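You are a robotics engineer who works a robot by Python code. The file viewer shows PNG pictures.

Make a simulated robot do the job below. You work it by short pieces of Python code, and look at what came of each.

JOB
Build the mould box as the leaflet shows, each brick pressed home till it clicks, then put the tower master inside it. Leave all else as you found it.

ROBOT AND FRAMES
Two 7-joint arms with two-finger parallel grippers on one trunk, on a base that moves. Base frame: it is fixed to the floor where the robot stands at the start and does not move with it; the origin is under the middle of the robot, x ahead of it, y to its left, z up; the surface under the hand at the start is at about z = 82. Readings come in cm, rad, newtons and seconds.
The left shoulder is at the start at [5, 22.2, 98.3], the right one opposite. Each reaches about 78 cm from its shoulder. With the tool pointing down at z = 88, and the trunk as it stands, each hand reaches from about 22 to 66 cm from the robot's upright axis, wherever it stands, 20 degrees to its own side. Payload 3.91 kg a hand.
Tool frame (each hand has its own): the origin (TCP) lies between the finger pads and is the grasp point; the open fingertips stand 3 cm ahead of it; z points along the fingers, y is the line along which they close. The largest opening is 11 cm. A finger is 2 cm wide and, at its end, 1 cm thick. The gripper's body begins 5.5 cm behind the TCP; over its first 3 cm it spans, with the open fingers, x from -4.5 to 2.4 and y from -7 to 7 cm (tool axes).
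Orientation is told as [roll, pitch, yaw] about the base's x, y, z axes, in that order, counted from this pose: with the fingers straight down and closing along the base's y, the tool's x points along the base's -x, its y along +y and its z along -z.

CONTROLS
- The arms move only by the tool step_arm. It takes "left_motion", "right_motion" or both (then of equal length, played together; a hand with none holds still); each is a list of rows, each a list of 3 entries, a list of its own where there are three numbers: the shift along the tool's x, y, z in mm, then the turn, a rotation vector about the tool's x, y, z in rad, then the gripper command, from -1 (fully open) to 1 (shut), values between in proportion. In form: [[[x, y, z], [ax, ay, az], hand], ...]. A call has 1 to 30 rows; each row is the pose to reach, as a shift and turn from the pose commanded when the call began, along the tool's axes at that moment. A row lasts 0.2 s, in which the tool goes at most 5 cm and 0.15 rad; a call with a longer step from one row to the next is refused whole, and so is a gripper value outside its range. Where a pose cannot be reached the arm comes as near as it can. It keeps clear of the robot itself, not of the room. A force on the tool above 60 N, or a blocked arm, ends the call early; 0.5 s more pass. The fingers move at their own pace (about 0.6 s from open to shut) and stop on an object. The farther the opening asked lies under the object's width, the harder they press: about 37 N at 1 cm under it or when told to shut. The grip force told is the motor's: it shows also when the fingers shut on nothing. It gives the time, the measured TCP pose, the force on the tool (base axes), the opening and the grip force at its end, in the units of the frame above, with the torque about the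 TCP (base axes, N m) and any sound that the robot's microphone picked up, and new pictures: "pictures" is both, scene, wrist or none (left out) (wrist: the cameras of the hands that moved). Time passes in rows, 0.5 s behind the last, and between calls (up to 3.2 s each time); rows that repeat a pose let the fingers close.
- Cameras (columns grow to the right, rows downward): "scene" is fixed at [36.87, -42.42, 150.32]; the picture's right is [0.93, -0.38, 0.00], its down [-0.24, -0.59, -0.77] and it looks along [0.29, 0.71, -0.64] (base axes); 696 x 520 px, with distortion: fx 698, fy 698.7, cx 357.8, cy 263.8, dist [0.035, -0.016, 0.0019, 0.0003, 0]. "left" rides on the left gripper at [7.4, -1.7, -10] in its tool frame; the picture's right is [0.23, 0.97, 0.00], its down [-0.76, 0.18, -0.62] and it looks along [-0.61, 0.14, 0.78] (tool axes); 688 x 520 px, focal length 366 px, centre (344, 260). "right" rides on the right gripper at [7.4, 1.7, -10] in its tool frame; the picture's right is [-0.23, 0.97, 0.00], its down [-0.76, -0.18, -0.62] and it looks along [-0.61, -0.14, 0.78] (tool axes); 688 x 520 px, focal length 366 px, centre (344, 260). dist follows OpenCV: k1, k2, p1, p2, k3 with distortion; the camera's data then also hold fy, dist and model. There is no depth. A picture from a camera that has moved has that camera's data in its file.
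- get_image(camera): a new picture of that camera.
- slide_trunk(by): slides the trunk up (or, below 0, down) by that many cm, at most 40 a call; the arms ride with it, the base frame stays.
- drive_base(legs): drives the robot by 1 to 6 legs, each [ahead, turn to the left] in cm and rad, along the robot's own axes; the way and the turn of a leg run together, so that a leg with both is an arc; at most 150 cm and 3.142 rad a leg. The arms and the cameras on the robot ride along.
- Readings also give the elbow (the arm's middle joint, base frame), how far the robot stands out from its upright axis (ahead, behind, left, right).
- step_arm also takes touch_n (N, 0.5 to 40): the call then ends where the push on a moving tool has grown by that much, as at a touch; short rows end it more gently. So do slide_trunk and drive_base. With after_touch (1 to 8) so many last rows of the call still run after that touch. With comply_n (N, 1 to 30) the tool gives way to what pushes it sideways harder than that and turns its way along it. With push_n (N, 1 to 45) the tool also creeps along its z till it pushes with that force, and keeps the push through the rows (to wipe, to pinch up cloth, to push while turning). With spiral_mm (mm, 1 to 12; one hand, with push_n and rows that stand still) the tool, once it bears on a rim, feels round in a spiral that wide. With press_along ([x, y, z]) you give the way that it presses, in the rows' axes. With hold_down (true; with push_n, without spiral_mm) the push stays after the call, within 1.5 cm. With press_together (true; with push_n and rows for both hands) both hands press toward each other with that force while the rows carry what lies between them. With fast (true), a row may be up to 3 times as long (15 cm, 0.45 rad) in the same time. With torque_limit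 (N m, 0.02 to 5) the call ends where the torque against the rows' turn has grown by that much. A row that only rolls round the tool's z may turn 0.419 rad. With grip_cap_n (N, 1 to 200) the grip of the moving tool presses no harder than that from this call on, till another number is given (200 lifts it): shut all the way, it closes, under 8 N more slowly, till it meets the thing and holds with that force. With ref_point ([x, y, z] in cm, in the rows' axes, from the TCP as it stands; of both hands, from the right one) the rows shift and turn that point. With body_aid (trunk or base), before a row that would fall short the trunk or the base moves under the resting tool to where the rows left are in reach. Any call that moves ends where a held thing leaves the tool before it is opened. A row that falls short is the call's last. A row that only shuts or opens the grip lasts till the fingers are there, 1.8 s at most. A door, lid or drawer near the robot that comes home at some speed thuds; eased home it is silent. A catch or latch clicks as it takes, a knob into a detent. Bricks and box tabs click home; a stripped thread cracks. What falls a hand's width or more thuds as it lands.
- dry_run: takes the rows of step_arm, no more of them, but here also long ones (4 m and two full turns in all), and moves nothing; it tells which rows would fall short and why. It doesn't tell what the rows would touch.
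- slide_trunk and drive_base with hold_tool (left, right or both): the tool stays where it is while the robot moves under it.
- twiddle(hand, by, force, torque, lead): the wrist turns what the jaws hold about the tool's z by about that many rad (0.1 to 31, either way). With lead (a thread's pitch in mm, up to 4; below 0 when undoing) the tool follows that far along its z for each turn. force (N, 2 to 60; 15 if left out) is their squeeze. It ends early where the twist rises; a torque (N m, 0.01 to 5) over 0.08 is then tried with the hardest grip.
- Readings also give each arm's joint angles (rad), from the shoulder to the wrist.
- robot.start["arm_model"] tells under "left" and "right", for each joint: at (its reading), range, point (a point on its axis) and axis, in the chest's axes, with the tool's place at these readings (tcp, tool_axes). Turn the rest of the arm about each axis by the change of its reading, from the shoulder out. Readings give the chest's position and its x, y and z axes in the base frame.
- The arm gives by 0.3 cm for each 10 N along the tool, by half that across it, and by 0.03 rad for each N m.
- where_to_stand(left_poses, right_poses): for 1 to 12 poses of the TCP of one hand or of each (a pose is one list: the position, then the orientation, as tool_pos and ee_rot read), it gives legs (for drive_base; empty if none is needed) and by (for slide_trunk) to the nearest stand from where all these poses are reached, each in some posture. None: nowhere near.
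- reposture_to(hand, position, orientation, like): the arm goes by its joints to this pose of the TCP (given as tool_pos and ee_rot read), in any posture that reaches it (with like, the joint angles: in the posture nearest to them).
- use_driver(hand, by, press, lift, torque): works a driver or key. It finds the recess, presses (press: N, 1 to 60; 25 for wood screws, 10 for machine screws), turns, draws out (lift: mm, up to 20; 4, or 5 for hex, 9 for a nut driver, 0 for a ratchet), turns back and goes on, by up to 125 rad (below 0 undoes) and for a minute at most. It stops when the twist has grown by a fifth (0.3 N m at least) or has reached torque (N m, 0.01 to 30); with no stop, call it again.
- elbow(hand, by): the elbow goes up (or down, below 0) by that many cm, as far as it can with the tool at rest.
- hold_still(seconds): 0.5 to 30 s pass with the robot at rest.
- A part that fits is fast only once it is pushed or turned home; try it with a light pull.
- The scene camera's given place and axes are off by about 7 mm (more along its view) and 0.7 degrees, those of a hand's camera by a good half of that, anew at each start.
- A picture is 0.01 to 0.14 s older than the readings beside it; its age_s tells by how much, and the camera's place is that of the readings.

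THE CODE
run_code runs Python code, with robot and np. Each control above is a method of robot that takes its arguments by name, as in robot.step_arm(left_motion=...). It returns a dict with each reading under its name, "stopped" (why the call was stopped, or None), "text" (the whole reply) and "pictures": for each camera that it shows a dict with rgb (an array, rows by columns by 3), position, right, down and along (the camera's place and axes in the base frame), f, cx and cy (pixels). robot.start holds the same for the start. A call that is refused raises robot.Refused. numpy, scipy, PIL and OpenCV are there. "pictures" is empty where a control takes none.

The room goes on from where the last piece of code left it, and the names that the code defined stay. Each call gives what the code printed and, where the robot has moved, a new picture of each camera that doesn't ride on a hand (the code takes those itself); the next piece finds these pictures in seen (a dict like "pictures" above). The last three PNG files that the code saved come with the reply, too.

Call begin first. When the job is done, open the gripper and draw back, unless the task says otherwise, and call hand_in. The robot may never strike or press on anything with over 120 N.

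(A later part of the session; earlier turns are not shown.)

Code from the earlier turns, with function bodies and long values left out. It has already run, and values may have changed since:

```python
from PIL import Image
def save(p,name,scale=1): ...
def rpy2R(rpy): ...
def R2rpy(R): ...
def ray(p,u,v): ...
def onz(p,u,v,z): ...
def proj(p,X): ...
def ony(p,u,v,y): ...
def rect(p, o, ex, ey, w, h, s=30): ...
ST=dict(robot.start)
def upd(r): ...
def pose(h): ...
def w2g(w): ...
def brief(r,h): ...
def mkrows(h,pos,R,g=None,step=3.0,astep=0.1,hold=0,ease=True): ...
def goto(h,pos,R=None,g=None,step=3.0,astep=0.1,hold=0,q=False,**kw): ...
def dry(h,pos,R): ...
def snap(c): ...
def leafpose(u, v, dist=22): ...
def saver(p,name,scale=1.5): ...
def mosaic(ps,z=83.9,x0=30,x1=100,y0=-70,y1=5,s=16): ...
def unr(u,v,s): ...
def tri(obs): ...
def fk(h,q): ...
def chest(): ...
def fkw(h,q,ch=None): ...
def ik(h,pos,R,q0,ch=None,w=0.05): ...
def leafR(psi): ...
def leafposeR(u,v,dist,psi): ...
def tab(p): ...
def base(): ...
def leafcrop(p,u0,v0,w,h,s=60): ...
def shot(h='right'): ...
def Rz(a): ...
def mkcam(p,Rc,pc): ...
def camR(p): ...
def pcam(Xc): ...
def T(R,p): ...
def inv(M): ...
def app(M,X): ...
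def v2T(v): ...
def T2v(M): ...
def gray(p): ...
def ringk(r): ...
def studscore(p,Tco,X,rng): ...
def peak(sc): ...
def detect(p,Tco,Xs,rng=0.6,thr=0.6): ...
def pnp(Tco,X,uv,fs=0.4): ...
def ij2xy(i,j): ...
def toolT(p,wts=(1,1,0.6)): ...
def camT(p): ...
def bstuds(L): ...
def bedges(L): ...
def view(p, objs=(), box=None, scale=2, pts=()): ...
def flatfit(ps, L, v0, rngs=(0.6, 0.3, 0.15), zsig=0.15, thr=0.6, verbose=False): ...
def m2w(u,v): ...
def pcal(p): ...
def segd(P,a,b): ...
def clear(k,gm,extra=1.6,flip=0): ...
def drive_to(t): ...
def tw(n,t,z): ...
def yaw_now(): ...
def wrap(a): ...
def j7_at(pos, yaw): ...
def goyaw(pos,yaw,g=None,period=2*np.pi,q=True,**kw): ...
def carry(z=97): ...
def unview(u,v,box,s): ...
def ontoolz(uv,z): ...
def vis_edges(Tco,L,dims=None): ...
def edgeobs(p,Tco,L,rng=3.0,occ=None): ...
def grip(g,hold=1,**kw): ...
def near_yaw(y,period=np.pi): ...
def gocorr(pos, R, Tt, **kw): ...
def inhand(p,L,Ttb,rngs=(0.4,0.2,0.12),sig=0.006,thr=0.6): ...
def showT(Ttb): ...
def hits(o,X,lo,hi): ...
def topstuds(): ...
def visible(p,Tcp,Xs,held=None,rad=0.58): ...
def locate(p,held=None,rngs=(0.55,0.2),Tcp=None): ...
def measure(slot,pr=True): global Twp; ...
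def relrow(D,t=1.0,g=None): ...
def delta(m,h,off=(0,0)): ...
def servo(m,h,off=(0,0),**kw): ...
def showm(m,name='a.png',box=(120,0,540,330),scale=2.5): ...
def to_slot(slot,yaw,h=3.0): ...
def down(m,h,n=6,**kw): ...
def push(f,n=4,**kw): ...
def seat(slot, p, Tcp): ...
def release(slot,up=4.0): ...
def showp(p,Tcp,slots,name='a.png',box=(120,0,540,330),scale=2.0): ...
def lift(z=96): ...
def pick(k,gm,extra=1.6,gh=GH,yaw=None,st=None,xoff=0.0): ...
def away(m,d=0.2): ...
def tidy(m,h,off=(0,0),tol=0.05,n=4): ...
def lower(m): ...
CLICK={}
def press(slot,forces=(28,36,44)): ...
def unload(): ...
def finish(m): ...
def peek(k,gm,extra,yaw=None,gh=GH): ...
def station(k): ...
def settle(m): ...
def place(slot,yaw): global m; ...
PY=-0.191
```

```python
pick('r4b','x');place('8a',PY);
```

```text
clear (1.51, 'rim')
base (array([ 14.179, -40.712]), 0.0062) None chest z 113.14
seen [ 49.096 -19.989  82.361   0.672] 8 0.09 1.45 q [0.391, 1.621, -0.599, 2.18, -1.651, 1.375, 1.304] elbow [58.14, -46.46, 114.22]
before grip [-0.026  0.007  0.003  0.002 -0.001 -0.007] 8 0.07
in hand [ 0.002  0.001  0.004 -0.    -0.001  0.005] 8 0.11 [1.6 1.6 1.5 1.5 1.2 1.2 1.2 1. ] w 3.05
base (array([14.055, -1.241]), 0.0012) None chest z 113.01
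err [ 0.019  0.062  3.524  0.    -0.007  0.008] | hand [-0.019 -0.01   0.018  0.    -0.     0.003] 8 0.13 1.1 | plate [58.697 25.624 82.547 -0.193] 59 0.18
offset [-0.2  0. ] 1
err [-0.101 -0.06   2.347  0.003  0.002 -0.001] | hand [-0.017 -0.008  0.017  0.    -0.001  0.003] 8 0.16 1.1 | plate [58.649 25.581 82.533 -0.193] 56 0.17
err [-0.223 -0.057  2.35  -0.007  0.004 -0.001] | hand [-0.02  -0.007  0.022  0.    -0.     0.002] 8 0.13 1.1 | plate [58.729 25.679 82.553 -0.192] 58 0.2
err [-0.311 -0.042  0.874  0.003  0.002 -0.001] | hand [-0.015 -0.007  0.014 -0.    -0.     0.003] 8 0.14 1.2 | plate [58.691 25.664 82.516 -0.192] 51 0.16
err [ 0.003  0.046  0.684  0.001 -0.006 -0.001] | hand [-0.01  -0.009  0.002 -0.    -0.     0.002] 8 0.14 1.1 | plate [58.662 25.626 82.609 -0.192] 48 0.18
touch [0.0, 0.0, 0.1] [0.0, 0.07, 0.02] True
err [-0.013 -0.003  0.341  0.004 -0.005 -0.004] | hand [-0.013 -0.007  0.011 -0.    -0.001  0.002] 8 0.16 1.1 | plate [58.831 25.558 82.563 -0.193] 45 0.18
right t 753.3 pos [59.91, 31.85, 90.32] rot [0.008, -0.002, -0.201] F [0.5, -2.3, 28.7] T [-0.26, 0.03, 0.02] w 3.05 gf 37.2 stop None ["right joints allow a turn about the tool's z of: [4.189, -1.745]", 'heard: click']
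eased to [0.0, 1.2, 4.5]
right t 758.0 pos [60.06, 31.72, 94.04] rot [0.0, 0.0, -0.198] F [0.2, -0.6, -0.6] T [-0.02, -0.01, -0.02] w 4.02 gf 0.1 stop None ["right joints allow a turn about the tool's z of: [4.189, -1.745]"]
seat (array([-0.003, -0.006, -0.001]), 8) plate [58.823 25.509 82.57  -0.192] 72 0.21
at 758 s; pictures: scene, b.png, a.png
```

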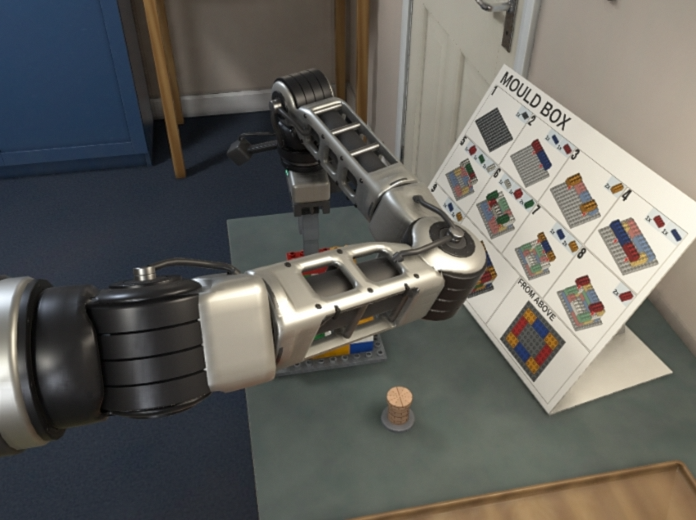

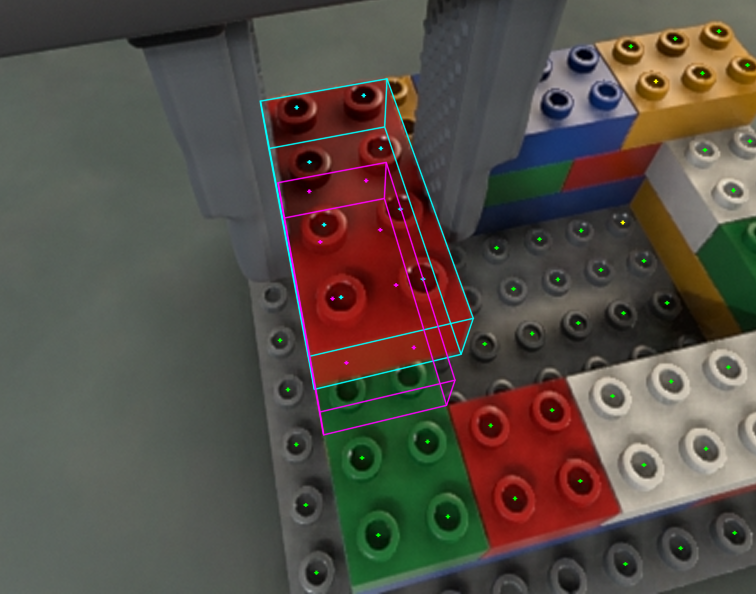

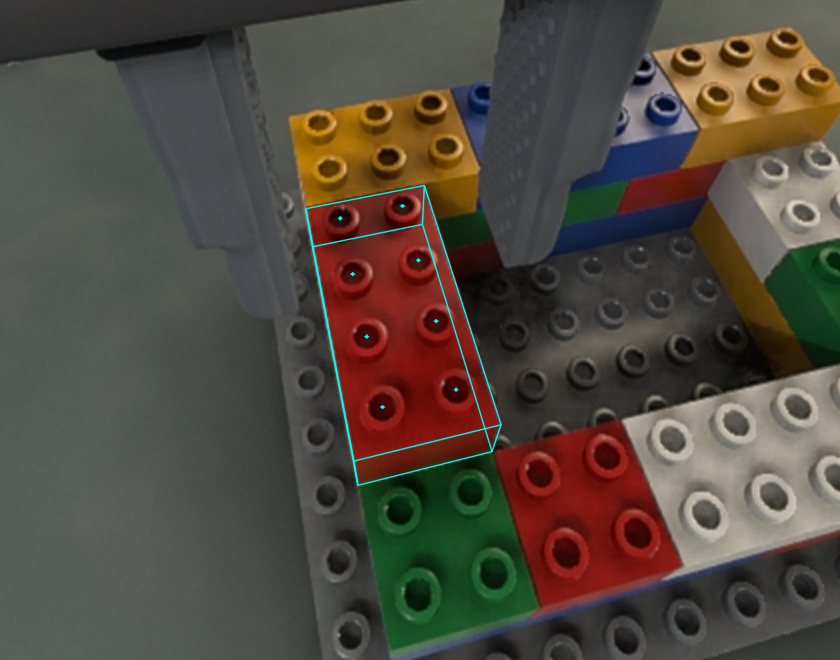

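```python
Twp=T(Rz(-0.192),[58.82,25.53,82.56]);PY=-0.192
pick('r4d','x');place('8b',PY-np.pi);
```

```text
clear (6.59, 'rim')
base (array([ 14.372, -57.372]), 0.0092) None chest z 113.06
seen [ 65.192 -51.82   82.419   0.931] 8 0.06 1.49 q [0.78, 2.1, -1.358, 1.777, -1.264, 1.026, 0.086] elbow [50.3, -71.91, 122.9]
before grip [-0.081 -0.055 -0.029  0.002  0.004  0.002] 8 0.13
in hand [-0.026 -0.     0.039  0.    -0.001  0.003] 8 0.1 [1.5 1.6 1.5 1.4 1.1 1.3 1.  1.3] w 3.04
base (array([14.225, -1.381]), 0.0062) None chest z 113.04
err [ 0.06   0.056  3.462 -0.001  0.     0.005] | hand [-0.009 -0.001 -0.004 -0.    -0.001 -0.001] 8 0.09 1.2 | plate [58.782 25.559 82.512 -0.193] 52 0.18
offset [0.2 0. ] 1
err [ 0.144 -0.028  2.214 -0.001  0.001 -0.004] | hand [-0.01  -0.001 -0.002 -0.    -0.001 -0.001] 8 0.1 1.3 | plate [58.789 25.527 82.544 -0.192] 48 0.23
err [ 0.265  0.005  0.992 -0.002  0.001 -0.004] | hand [-0.011 -0.    -0.    -0.    -0.001 -0.001] 8 0.13 1.1 | plate [58.783 25.54  82.586 -0.192] 44 0.25
err [ 0.075  0.047  0.685  0.007 -0.001  0.005] | hand [-0.009 -0.    -0.003 -0.    -0.001 -0.001] 8 0.09 1.1 | plate [58.764 25.496 82.506 -0.192] 38 0.2
err [-0.024 -0.041  0.736 -0.002  0.001  0.004] | hand [-0.008 -0.001 -0.005 -0.    -0.001 -0.001] 8 0.07 1.1 | plate [58.786 25.499 82.563 -0.191] 39 0.24
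touch [-0.2, -0.3, -0.3] [0.01, 0.06, 0.02] True
err [-0.007 -0.005  0.324 -0.002  0.002 -0.005] | hand [-0.008 -0.001 -0.004 -0.    -0.001 -0.001] 8 0.1 1.2 | plate [58.85  25.56  82.596 -0.189] 40 0.25
right t 788.0 pos [57.63, 19.23, 90.19] rot [-0.003, 0.0, 2.948] F [2.1, -5.9, 31.5] T [-0.24, 0.18, 0.06] w 3.04 gf 37.2 stop None ["right joints allow a turn about the tool's z of: [0.873, -5.061]", 'heard: click']
eased to [-2.3, 0.3, 4.2]
right t 792.7 pos [57.58, 19.24, 94.17] rot [-0.003, 0.002, 2.948] F [-0.4, 0.7, -1.0] T [0.01, -0.03, 0.0] w 4.04 gf 0.0 stop None ["right joints allow a turn about the tool's z of: [0.873, -5.061]"]
seat (array([ 0.017, -0.003,  0.018]), 8) plate [58.742 25.57  82.537 -0.19 ] 62 0.21
at 793 s; pictures: scene, b.png, a.png
```

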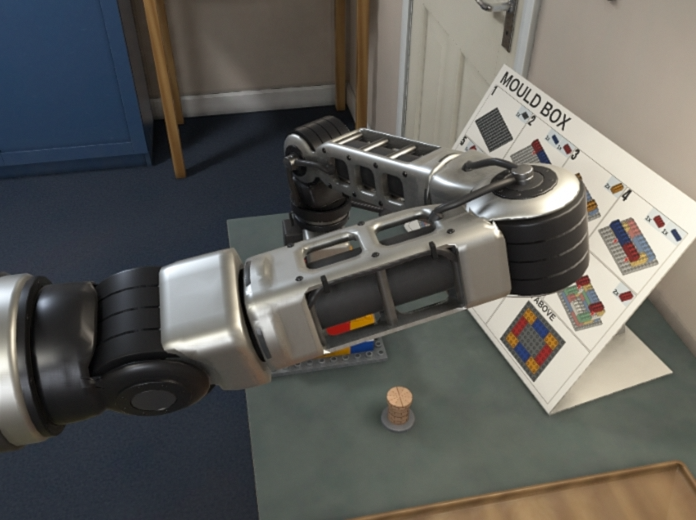

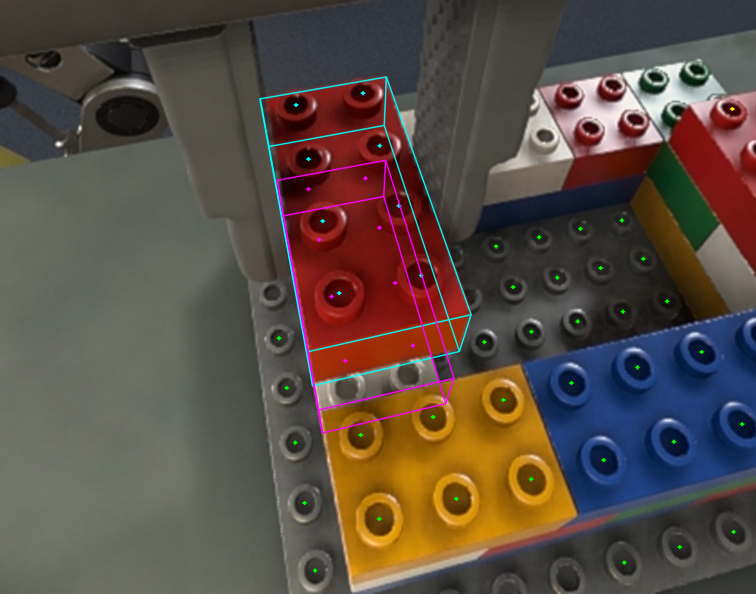

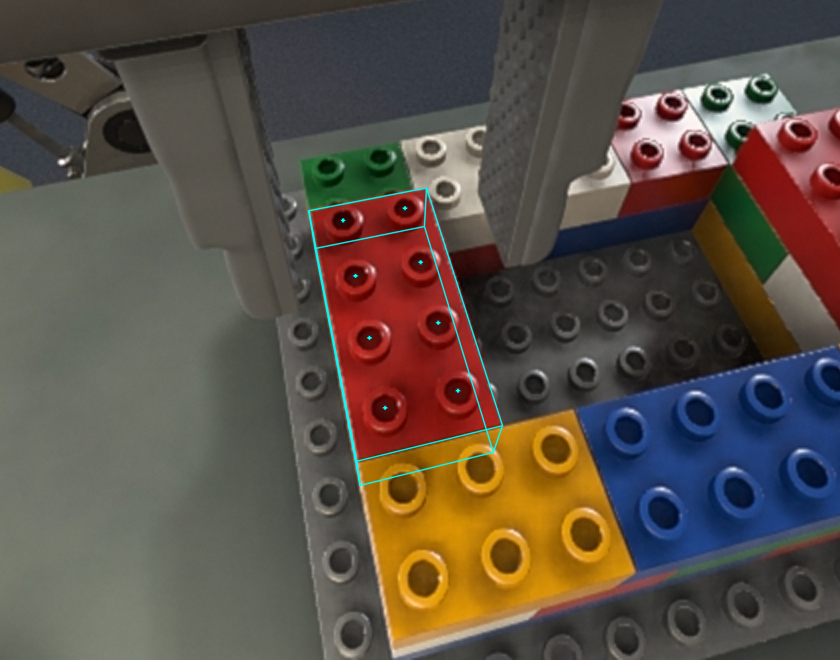

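```python
Twp=T(Rz(-0.190),[58.79,25.55,82.56]);PY=-0.190
pick('y3a','l');place('9a',PY-np.pi);
```

```text
clear (5.46, 'rim')
base (array([ 14.372, -47.989]), 0.0042) None chest z 113.03
seen [ 50.476 -28.655  82.437   1.025] 6 0.12 1.44 q [0.433, 1.789, -0.744, 2.169, -1.571, 1.211, -0.726] elbow [56.28, -55.09, 118.38]
before grip [ 0.005  0.039 -0.058 -0.    -0.001 -0.001] 6 0.13
in hand [-0.001 -0.082 -0.001  0.001  0.     0.   ] 6 0.13 [1.4 1.2 1.6 1.4 1.5 1.4] w 4.65
base (array([13.817, -1.328]), 0.0042) None chest z 113.17
err [ 0.076  0.044  3.719  0.011 -0.002 -0.006] | hand [ 0.007 -0.057 -0.02   0.001  0.    -0.   ] 6 0.14 1.3 | plate [58.883 25.575 82.539 -0.191] 32 0.21
offset [-0.   0.2] 1
err [-0.046  0.058  2.337 -0.007  0.001  0.003] | hand [ 0.007 -0.058 -0.019  0.001  0.    -0.001] 6 0.15 1.3 | plate [58.91  25.541 82.557 -0.191] 31 0.26
err [-0.069  0.243  2.338  0.002 -0.001  0.003] | hand [ 0.007 -0.057 -0.021  0.001  0.    -0.   ] 6 0.13 1.3 | plate [58.796 25.614 82.537 -0.189] 30 0.24
err [-0.06   0.24   2.241  0.002 -0.001 -0.006] | hand [ 0.007 -0.059 -0.017  0.001  0.    -0.   ] 6 0.14 1.3 | plate [58.88  25.579 82.596 -0.192] 30 0.24
err [ 0.061  0.174  1.06   0.002 -0.     0.003] | hand [ 0.007 -0.058 -0.019  0.001  0.    -0.   ] 6 0.14 1.3 | plate [58.848 25.619 82.551 -0.19 ] 28 0.28
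err [-0.004 -0.025  0.661 -0.005  0.002 -0.003] | hand [ 0.007 -0.059 -0.019  0.001  0.    -0.   ] 6 0.13 1.3 | plate [58.911 25.512 82.65  -0.193] 29 0.25
touch [0.0, -0.6, -0.1] [0.0, -0.02, 0.0] True
err [-0.056  0.131  0.412  0.003 -0.     0.005] | hand [ 0.007 -0.056 -0.024  0.001  0.    -0.001] 6 0.12 1.3 | plate [58.841 25.564 82.513 -0.193] 28 0.28
touch [-0.6, -0.4, -0.6] True
err [ 0.072  0.074  0.422  0.002 -0.001 -0.001] | hand [ 0.007 -0.057 -0.021  0.001  0.    -0.001] 6 0.12 1.3 | plate [58.841 25.611 82.578 -0.195] 28 0.24
touch [0.7, -0.1, 1.3] True
err [-0.069 -0.022  0.426 -0.007  0.001  0.001] | hand [ 0.006 -0.058 -0.019  0.001  0.    -0.   ] 6 0.13 1.3 | plate [58.918 25.582 82.571 -0.198] 29 0.26
touch [0.3, -0.5, -0.3] True
err [0.016 0.007 0.313 0.002 0.    0.003] | hand [ 0.007 -0.056 -0.023  0.001  0.    -0.   ] 6 0.13 1.4 | plate [58.971 25.674 82.612 -0.199] 29 0.21
right t 833.3 pos [55.34, 32.04, 90.19] rot [-0.005, 0.001, 2.945] F [0.0, -4.0, 23.5] T [-0.28, 0.11, 0.06] w 4.65 gf 37.3 stop None ["right joints allow a turn about the tool's z of: [0.873, -5.061]", 'heard: click']
eased to [0.4, -1.4, 2.8]
right t 838.3 pos [55.17, 32.11, 94.03] rot [-0.003, 0.001, 2.945] F [0.6, 0.5, 1.3] T [0.0, -0.02, 0.01] w 5.59 gf 0.1 stop None ["right joints allow a turn about the tool's z of: [0.873, -5.061]"]
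seat (array([ 0.004, -0.001,  0.009]), 6) plate [58.891 25.606 82.634 -0.198] 36 0.23
at 838 s; pictures: scene, b.png, a.png
```

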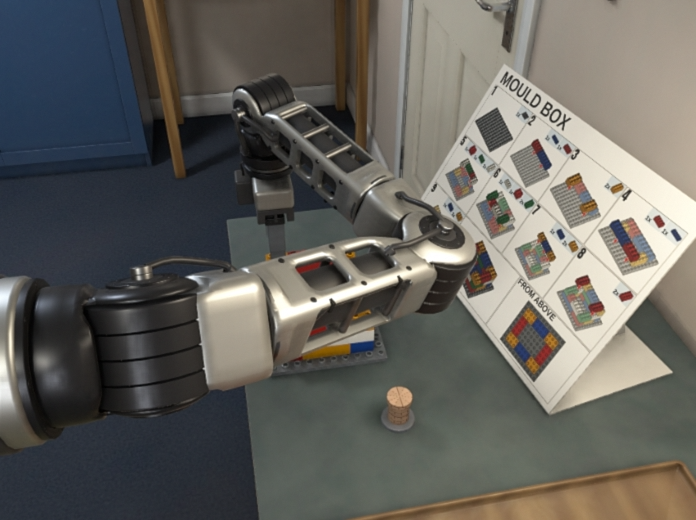

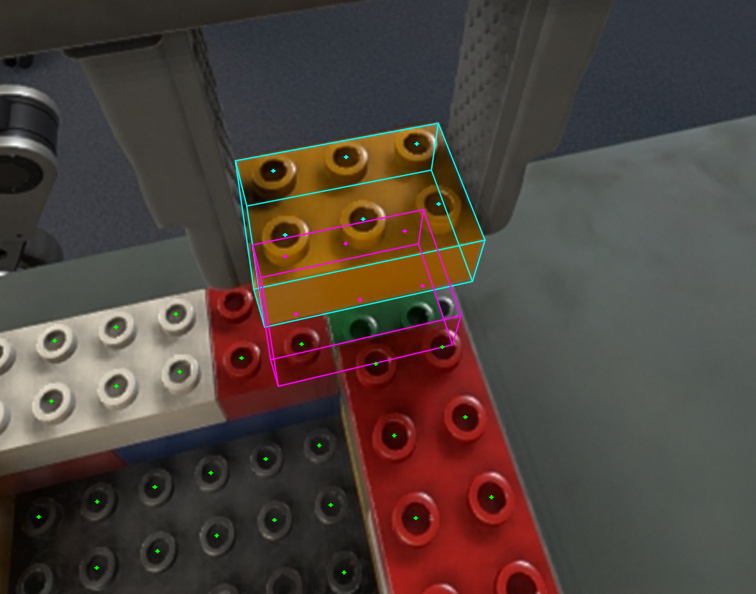

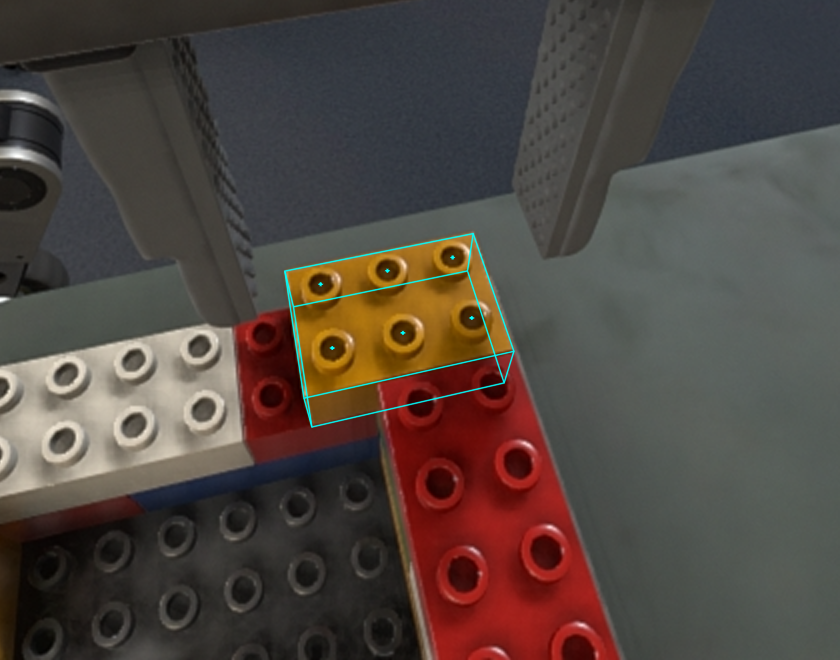

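```python
Twp=T(Rz(-0.198),[58.89,25.63,82.58]);PY=-0.198
pick('y3b','l');place('9b',PY-np.pi);
```

```text
clear (8.78, 'rim')
base (array([ 14.318, -33.565]), 0.0092) None chest z 112.96
seen [ 74.562 -32.695  82.465   1.315] 6 0.08 1.48 q [0.998, 2.073, -1.522, 1.536, -1.264, 1.129, 1.045] elbow [54.83, -50.16, 119.86]
before grip [-0.037 -0.072  0.049  0.005  0.005 -0.001] 6 0.09
in hand [ 0.002 -0.013  0.033  0.    -0.     0.001] 6 0.1 [1.6 1.3 1.6 1.3 1.5 1.2] w 4.64
base (array([13.947, -1.211]), 0.0032) None chest z 113.19
err [-0.185  0.184  3.528 -0.001  0.002  0.005] | hand [ 0.003 -0.006  0.017  0.001 -0.     0.   ] 6 0.15 1.3 | plate [58.873 25.633 82.577 -0.198] 46 0.25
offset [-0.   0.2] 1
err [ 0.024  0.145  2.169 -0.002  0.003  0.004] | hand [ 0.003 -0.006  0.017  0.001 -0.     0.   ] 6 0.14 1.3 | plate [58.934 25.572 82.546 -0.199] 40 0.24
err [ 0.079  0.154  0.915  0.002 -0.004 -0.004] | hand [ 0.004 -0.006  0.018  0.001  0.     0.   ] 6 0.13 1.3 | plate [58.917 25.592 82.592 -0.198] 38 0.22
err [-0.015  0.068  0.827  0.002 -0.004 -0.004] | hand [ 0.003 -0.006  0.019  0.001  0.     0.   ] 6 0.12 1.3 | plate [58.882 25.589 82.643 -0.198] 38 0.23
err [-0.076 -0.029  0.676 -0.005  0.007  0.004] | hand [ 0.003 -0.005  0.017  0.001 -0.     0.   ] 6 0.13 1.3 | plate [58.86  25.592 82.598 -0.199] 38 0.26
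err [ 0.011 -0.011  0.652  0.003 -0.001 -0.001] | hand [ 0.003 -0.005  0.017  0.001 -0.     0.   ] 6 0.13 1.3 | plate [58.847 25.599 82.618 -0.198] 38 0.24
touch [0.2, 0.6, 0.7] [0.04, 0.01, 0.05] True
err [ 0.007  0.005  0.308  0.002 -0.001 -0.   ] | hand [ 0.003 -0.005  0.017  0.001  0.     0.   ] 6 0.13 1.3 | plate [58.876 25.602 82.628 -0.198] 38 0.29
right t 867.7 pos [53.25, 21.11, 90.16] rot [-0.002, -0.004, 2.942] F [-2.5, -1.5, 24.2] T [-0.31, -0.01, 0.04] w 4.64 gf 36.8 stop None ["right joints allow a turn about the tool's z of: [0.698, -5.236]", 'heard: click']
eased to [0.8, 1.1, 3.8]
right t 872.2 pos [53.3, 21.04, 93.94] rot [-0.001, -0.004, 2.944] F [0.4, 0.1, 0.1] T [-0.01, 0.02, 0.04] w 5.62 gf 0.1 stop None ["right joints allow a turn about the tool's z of: [0.698, -5.236]"]
seat (array([ 0.   , -0.002,  0.011]), 6) plate [58.914 25.567 82.55  -0.196] 49 0.22
at 872 s; pictures: scene, b.png, a.png
```

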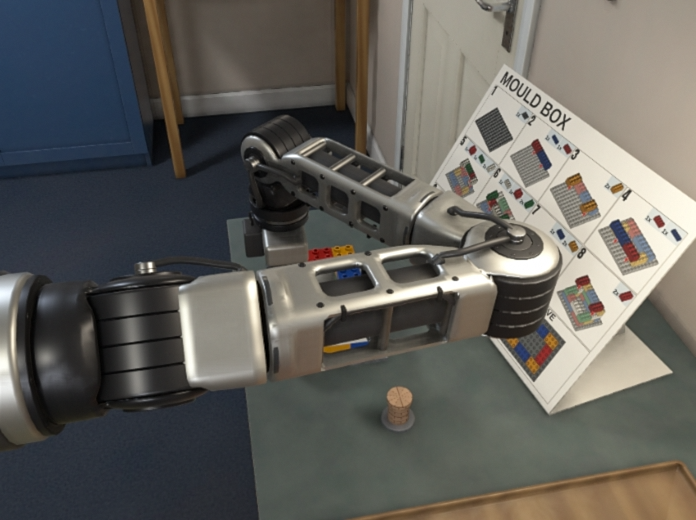

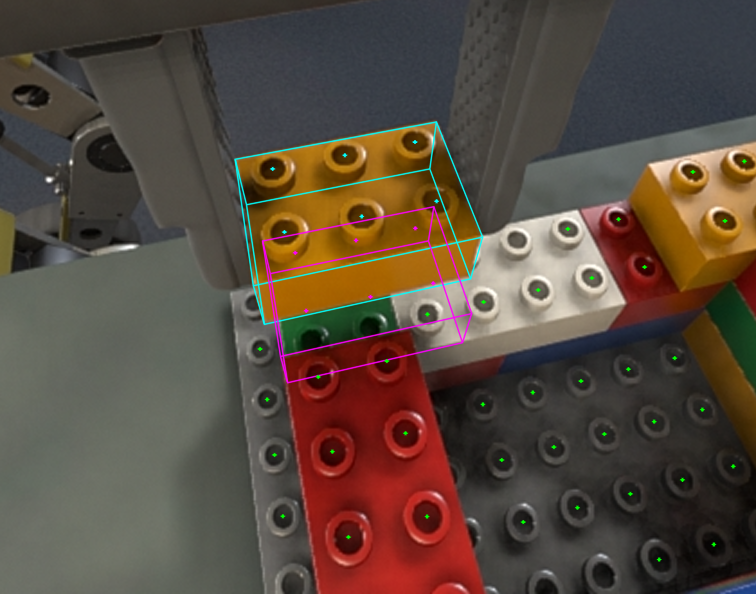

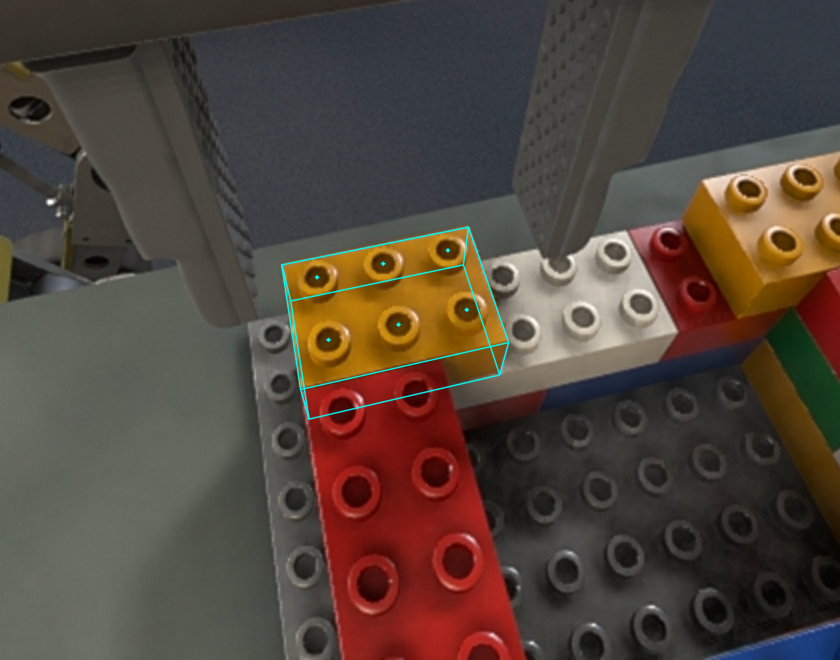

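```python
Twp=T(Rz(-0.197),[58.89,25.59,82.58]);PY=-0.197
pick('b4b','x');place('9c',PY+np.pi/2);print(CLICK)
```

```text
clear (5.01, 'rim')
base (array([ 14.255, -67.724]), 0.0122) None chest z 113.1
seen [ 46.015 -48.613  82.377  -0.41 ] 8 0.1 1.41 q [0.728, 1.742, -0.991, 2.192, -1.609, 1.286, -0.843] elbow [53.06, -75.11, 116.38]
before grip [-0.024 -0.023 -0.032 -0.001  0.001  0.002] 8 0.12
in hand [ 0.015 -0.002  0.001  0.001 -0.001 -0.001] 8 0.18 [1.5 1.5 1.4 1.3 1.3 1.3 1.1 1.1] w 3.03
base (array([14.544, -0.82 ]), 0.0132) None chest z 113.0
err [-0.072 -0.197  3.76  -0.002  0.005  0.004] | hand [ 0.009  0.005  0.014  0.    -0.001  0.   ] 8 0.13 1.2 | plate [58.929 25.642 82.541 -0.197] 42 0.18
offset [0. 0.] 2
err [-0.051  0.008  2.235  0.007  0.002 -0.005] | hand [ 0.012  0.005  0.009  0.    -0.001  0.   ] 8 0.12 1.3 | plate [58.938 25.683 82.544 -0.197] 42 0.22
err [-0.049  0.011  0.987 -0.003 -0.005  0.003] | hand [ 0.014  0.005  0.008  0.    -0.001  0.   ] 8 0.11 1.1 | plate [58.897 25.604 82.578 -0.197] 39 0.23
err [-0.041 -0.005  0.766 -0.001  0.003  0.003] | hand [ 0.021  0.003 -0.009  0.    -0.     0.   ] 8 0.14 1.1 | plate [58.911 25.609 82.576 -0.196] 38 0.24
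touch [-0.9, -0.4, 0.2] [0.01, -0.01, 0.09] True
err [-0.001  0.002  0.345 -0.001  0.003 -0.002] | hand [ 0.017  0.004  0.001  0.    -0.     0.   ] 8 0.13 1.3 | plate [58.945 25.603 82.516 -0.197] 36 0.24
right t 906.5 pos [54.09, 26.55, 90.25] rot [-0.002, -0.004, 1.372] F [0.5, -3.9, 31.2] T [-0.24, 0.09, 0.12] w 3.03 gf 37.1 stop None ["right joints allow a turn about the tool's z of: [5.411, -0.524]", 'heard: click']
eased to [-0.8, -0.6, 3.0]
right t 910.5 pos [54.08, 26.51, 94.1] rot [0.005, -0.006, 1.37] F [0.0, 0.0, -0.5] T [0.03, 0.01, 0.0] w 4.06 gf 0.0 stop None ["right joints allow a turn about the tool's z of: [5.411, -0.524]"]
seat (array([0.001, 0.003, 0.003]), 8) plate [58.852 25.625 82.607 -0.198] 59 0.17
{'2b': 36, '3a': 29, '3b': 29, '4a': 29, '4b': 36, '5a': 29, '5b': 29, '5c': 29, '5d': 18, '6a': 29, '6b': 29, '6c': 29, '6d': 18, '7a': 24, '7b': 29, '7c': 24, '8a': 29, '8b': 29, '9a': 24, '9b': 24, '9c': 29}
at 911 s; pictures: scene, b.png, a.png
```

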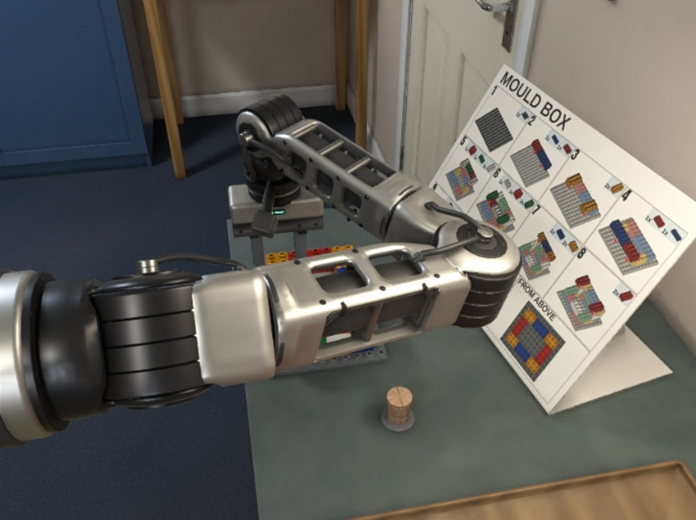

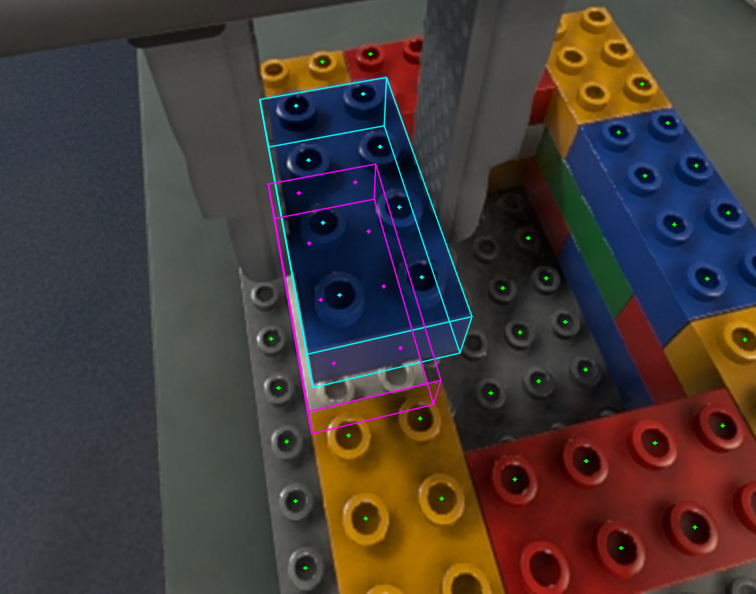

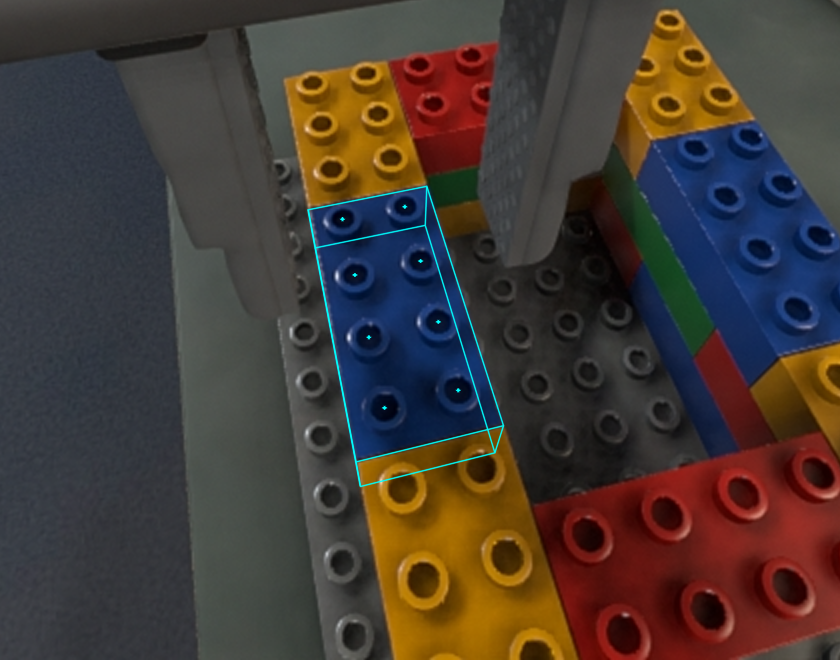

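```python
lift(98);goyaw(carry(98),PY,g=-1.0);drive_to(-11)
TW=[]
for yaw,off in[(PY,-5),(PY-np.pi/2,-5)]:
    goyaw(np.array([61.6,5,96])+Rz(yaw)@np.array([off,0,0]),yaw,hold=1);TW.append(shot())
Image.fromarray(np.hstack([view(p,box=(220,90,470,340),scale=3) for p in TW])).save('a.png');print(ST['right_elbow'])
```

```text
base (array([ 14.409, -10.503]), 0.0072) None chest z 113.1
[63.72, -18.94, 116.57]
at 920 s; pictures: scene, a.png
```

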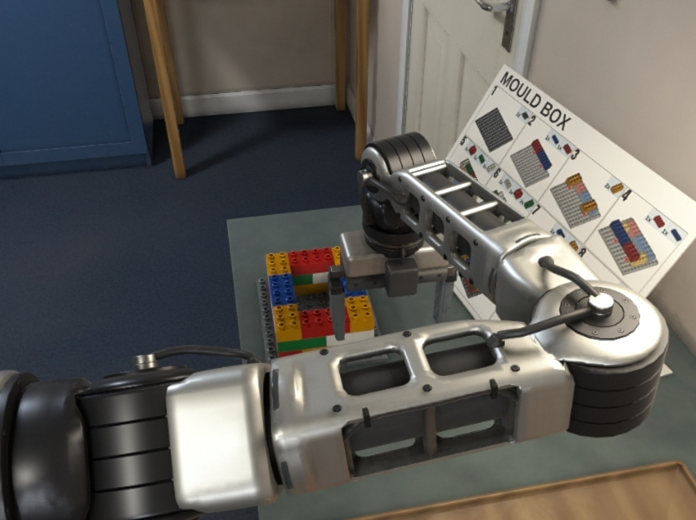

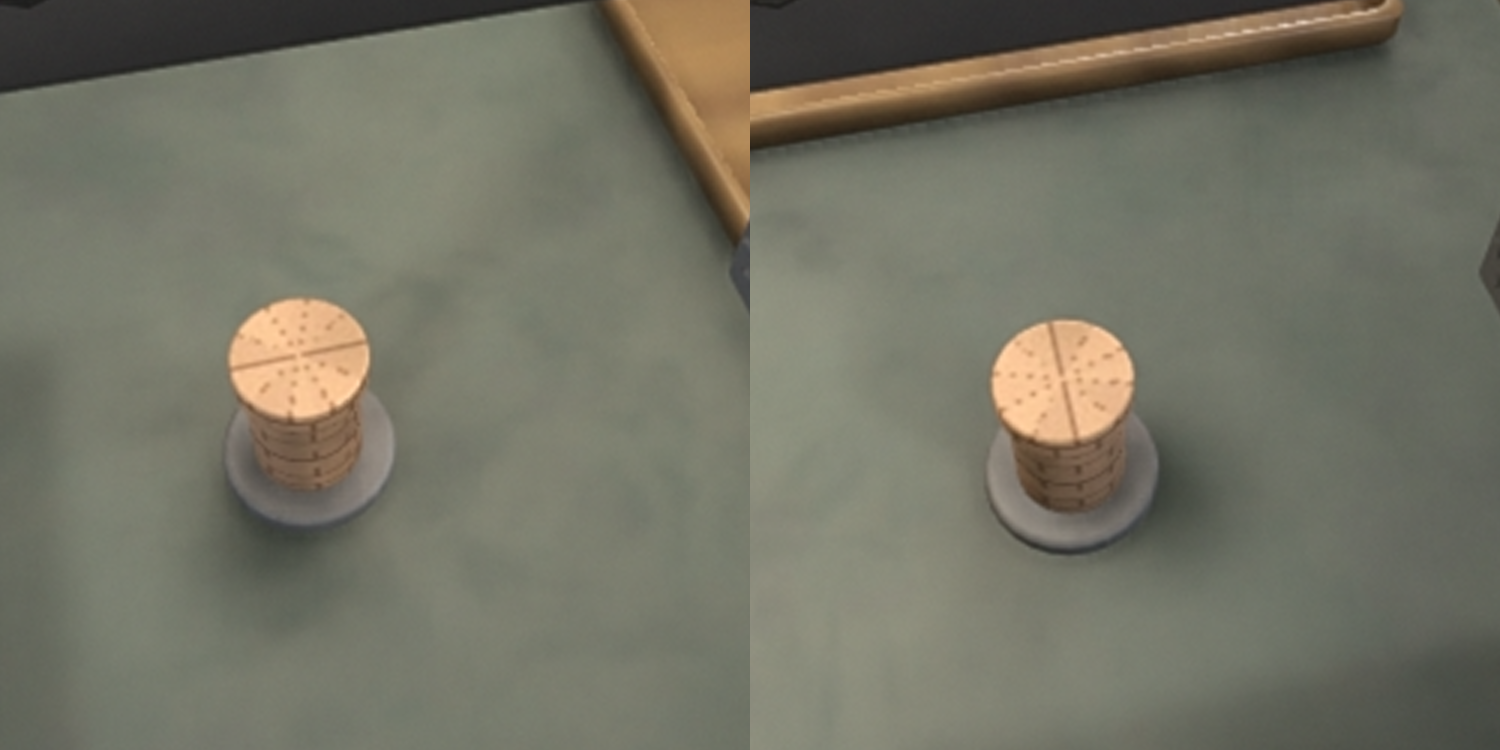

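```python
bx=(220,90,470,340);A,B=[pcal(p) for p in TW]
top,res=tri([(A,unview(299,355,bx,3)),(B,unview(1063-750,378,bx,3))]);print(top,res)
w=lambda p,a,b,z:(np.linalg.norm(onz(p,*unview(*a,bx,3),z)-onz(p,*unview(*b,bx,3),z)),(onz(p,*unview(*a,bx,3),z)+onz(p,*unview(*b,bx,3),z))/2)
print('cap',w(A,(230,367),(369,343),top[2]))
for z in(82.2,82.4,82.6): print('foot',z,w(A,(225,462),(395,434),z),w(B,(987-750,480),(1158-750,452),z),'shaft',w(A,(256,455),(362,437),z))
```

```text
[62.026  5.339 86.354] [array([ 0.4, -0.6]), array([0.5, 0.5])]
cap (np.float64(2.99619562752065), array([62.049,  5.279, 86.354]))
foot 82.2 (np.float64(4.164128862625203), array([62.059,  5.275, 82.2  ])) (np.float64(4.162782843785624), array([61.942,  5.308, 82.2  ])) shaft (np.float64(2.6015979135449876), array([62.122,  5.287, 82.2  ]))
foot 82.4 (np.float64(4.129304407140004), array([61.955,  5.305, 82.4  ])) (np.float64(4.128102674303152), array([61.973,  5.407, 82.4  ])) shaft (np.float64(2.579840846528209), array([62.018,  5.317, 82.4  ]))
foot 82.6 (np.float64(4.0944799516548045), array([61.852,  5.335, 82.6  ])) (np.float64(4.093422504820682), array([62.003,  5.506, 82.6  ])) shaft (np.float64(2.5580837795114326), array([61.913,  5.347, 82.6  ]))
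at 920 s; pictures: none, as the robot has not moved
```

```python
tc=np.array([62.02,5.3,86.35])
goyaw([tc[0],tc[1],96],PY,g=w2g(5.0))
goto('right',[tc[0],tc[1],91],[0,0,PY],q=True)
r=goto('right',[tc[0],tc[1],tc[2]+1.1],[0,0,PY],step=1.0,hold=1,touch_n=4)
P=shot();C=inv(camT(P))
circ=lambda c,r_:[c+r_*np.array([np.cos(a),np.sin(a),0]) for a in np.linspace(0,2*np.pi,24)]
Image.fromarray(view(P,box=(170,0,470,300),scale=3,pts=[(pcam(app(C,X)),(0,255,0)) for X in circ(tc,1.5)+circ(tc-[0,0,4.05],2.07)])).save('a.png')
print(app(inv(toolT(P)),tc))
```

```text
right t 926.5 pos [61.88, 5.22, 87.42] rot [0.004, -0.004, -0.192] F [0.6, -0.6, -0.3] T [-0.03, 0.0, 0.0] w 5.01 gf 0.2 stop None ["right joints allow a turn about the tool's z of: [4.189, -1.745]"]
[-0.089  0.095  1.033]
at 926 s; pictures: scene, a.png
```

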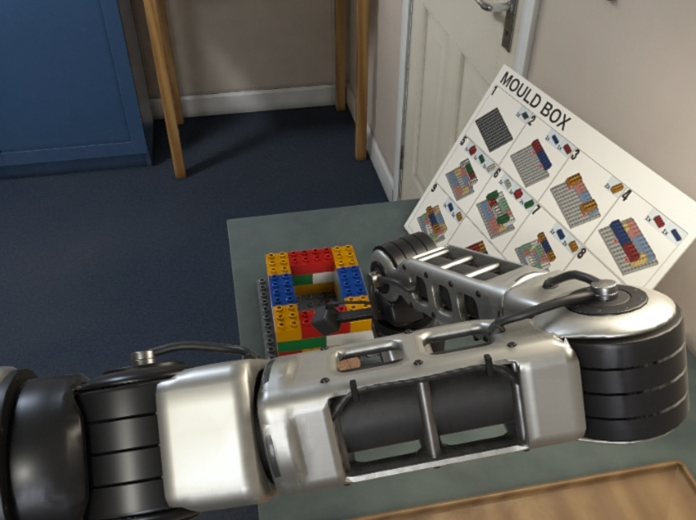

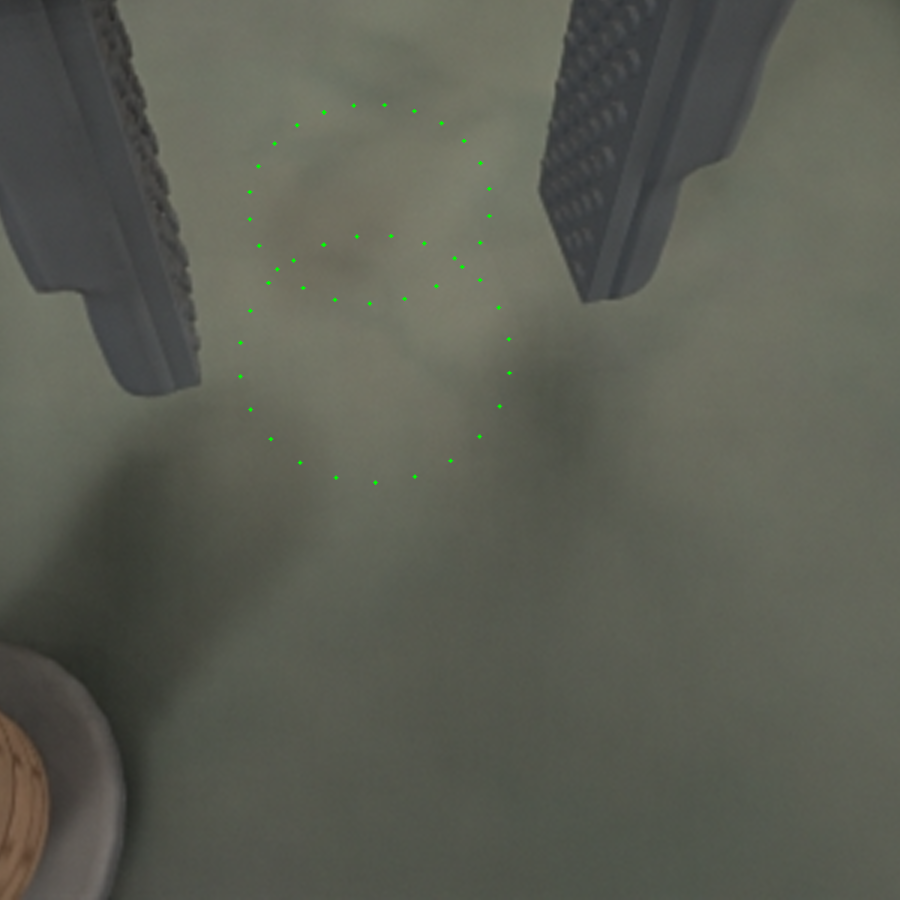

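```python
print(ST['text'][-700:])
Image.fromarray(view(P,scale=1.5)).save('b.png')
r=goto('right',[*pose('right')[0][:2],97],[0,0,PY],step=1.5,touch_n=4)
r=grip(-1.0,hold=2)
r=goto('right',[56,7,98],[0,0,PY],hold=1)
P=shot();Image.fromarray(view(P,scale=1.7)).save('a.png')
```

```text
95, 1.178, -1.295, 2.238, -1.374, 1.794, -1.056]
left_elbow: [-32.7, 13.41, 114.28]
right_tool_pos: [61.88, 5.22, 87.42]
right_ee_rot: [0.004, -0.004, -0.192]
right_wrist_force: [0.6, -0.6, -0.3]
right_torque: [-0.03, 0.0, 0.0]
right_width: 5.01
right_finger_force: 0.2
right_joint angles: [0.714, 1.833, -1.121, 2.082, -1.588, 1.133, -1.258]
right_elbow: [62.89, -20.78, 118.34]
right joints allow a turn about the tool's z of: [4.189, -1.745]
trunk travel left (down, up): [-37.2, 11.0]
robot x, y, heading: [12.14, -13.11, 1.386]
stands out: [39.5, 29.3, 55.4, 57.3]
chest position: [12.0, -13.32, 113.43]
chest axes: [[0.1828, 0.9832, 0.0001], [-0.9832, 0.1828, -0.0001], [-0.0001, -0.0001, 1.0]]
right t 930.7 pos [61.89, 5.39, 97.0] rot [0.0, 0.006, -0.203] F [-0.4, -0.7, -0.7] T [-0.01, -0.02, -0.05] w 5.01 gf 0.1 stop None ["right joints allow a turn about the tool's z of: [4.363, -1.571]"]
right t 933.0 pos [55.97, 6.73, 97.91] rot [-0.002, -0.007, -0.193] F [-0.4, -0.1, -0.4] T [0.0, 0.01, 0.01] w 11.02 gf 0.1 stop None ["right joints allow a turn about the tool's z of: [4.014, -1.92]"]
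at 933 s; pictures: scene, b.png, a.png
```

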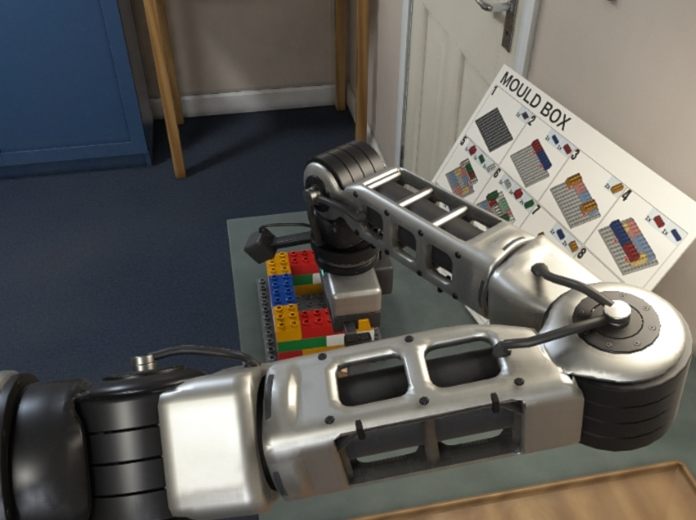

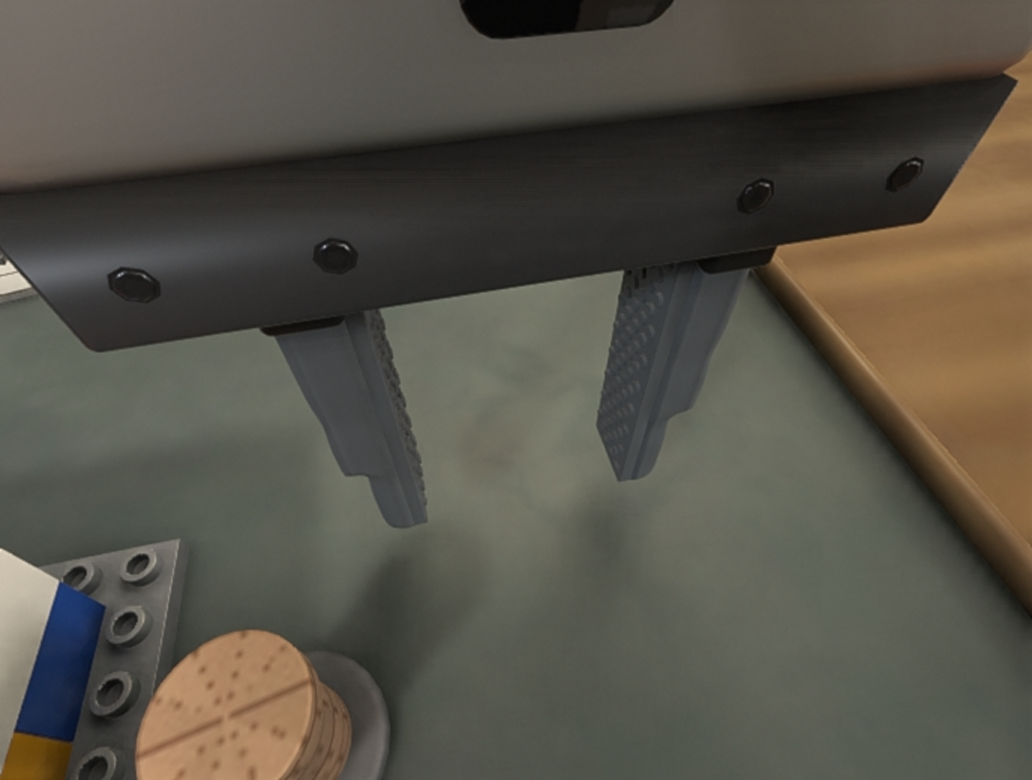

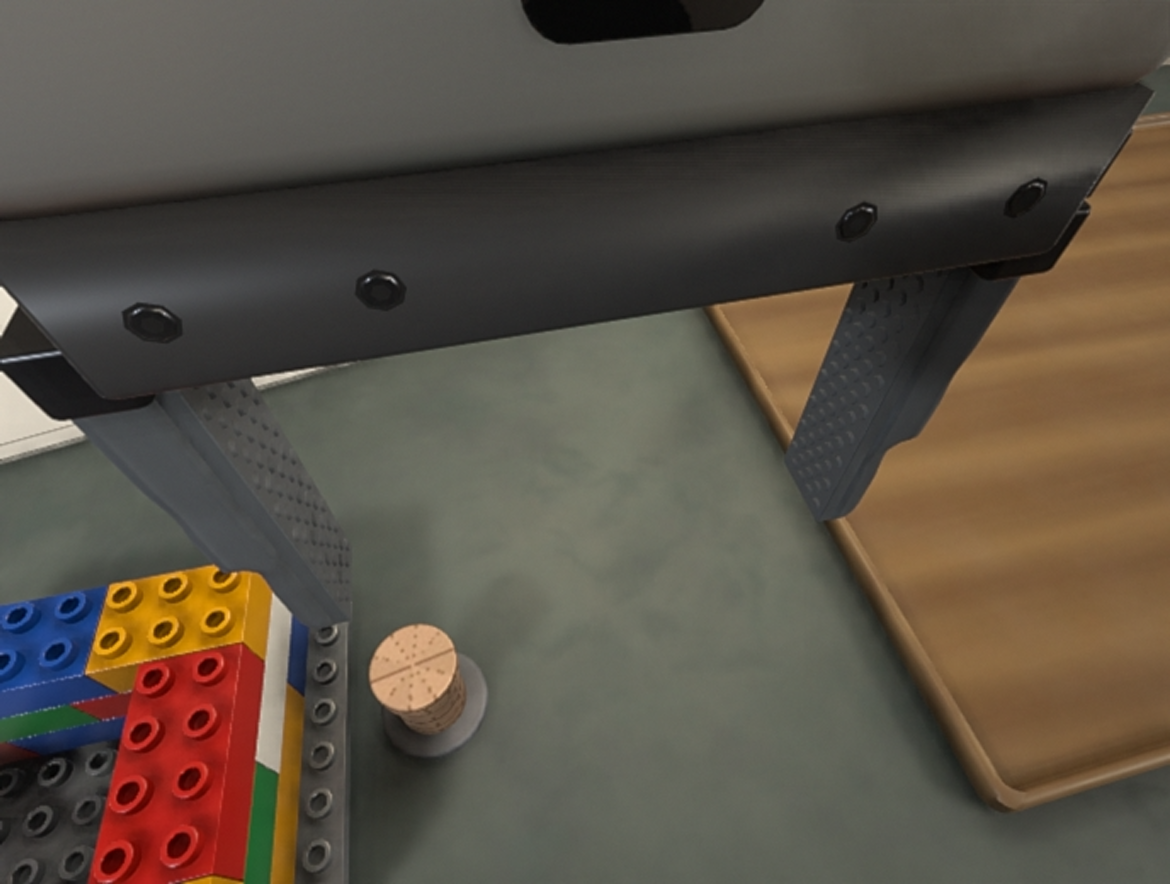

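```python
tc=onz(pcal(P),*unr(413,667,1.7),86.35);print(tc,tab(tc),'box',tab(Twp[:3,3]))
goyaw([tc[0],tc[1],97],PY-np.pi/2,g=w2g(5.0))
r=goto('right',[tc[0],tc[1],92],[0,0,PY-np.pi/2],step=1.5,hold=2,touch_n=4)
def showt(P):
    C=inv(camT(P))
    Image.fromarray(view(P,box=(120,0,520,320),scale=2.5,pts=[(pcam(app(C,X)),(0,255,0)) for X in circ(tc,1.5)+circ(tc-[0,0,4.05],2.07)])).save('a.png')
    print(app(inv(toolT(P)),tc))
P=shot();showt(P)
```

```text
[58.339 12.442 86.35 ] [54.893 23.346] box [52.925 36.357]
right t 938.9 pos [58.39, 12.44, 91.97] rot [-0.001, -0.002, -1.767] F [-0.3, 1.0, 0.6] T [0.01, 0.02, -0.02] w 5.05 gf 0.0 stop None ["right joints allow a turn about the tool's z of: [2.443, -3.491]"]
[ 0.09  -0.197  5.531]
at 939 s; pictures: scene, a.png
```

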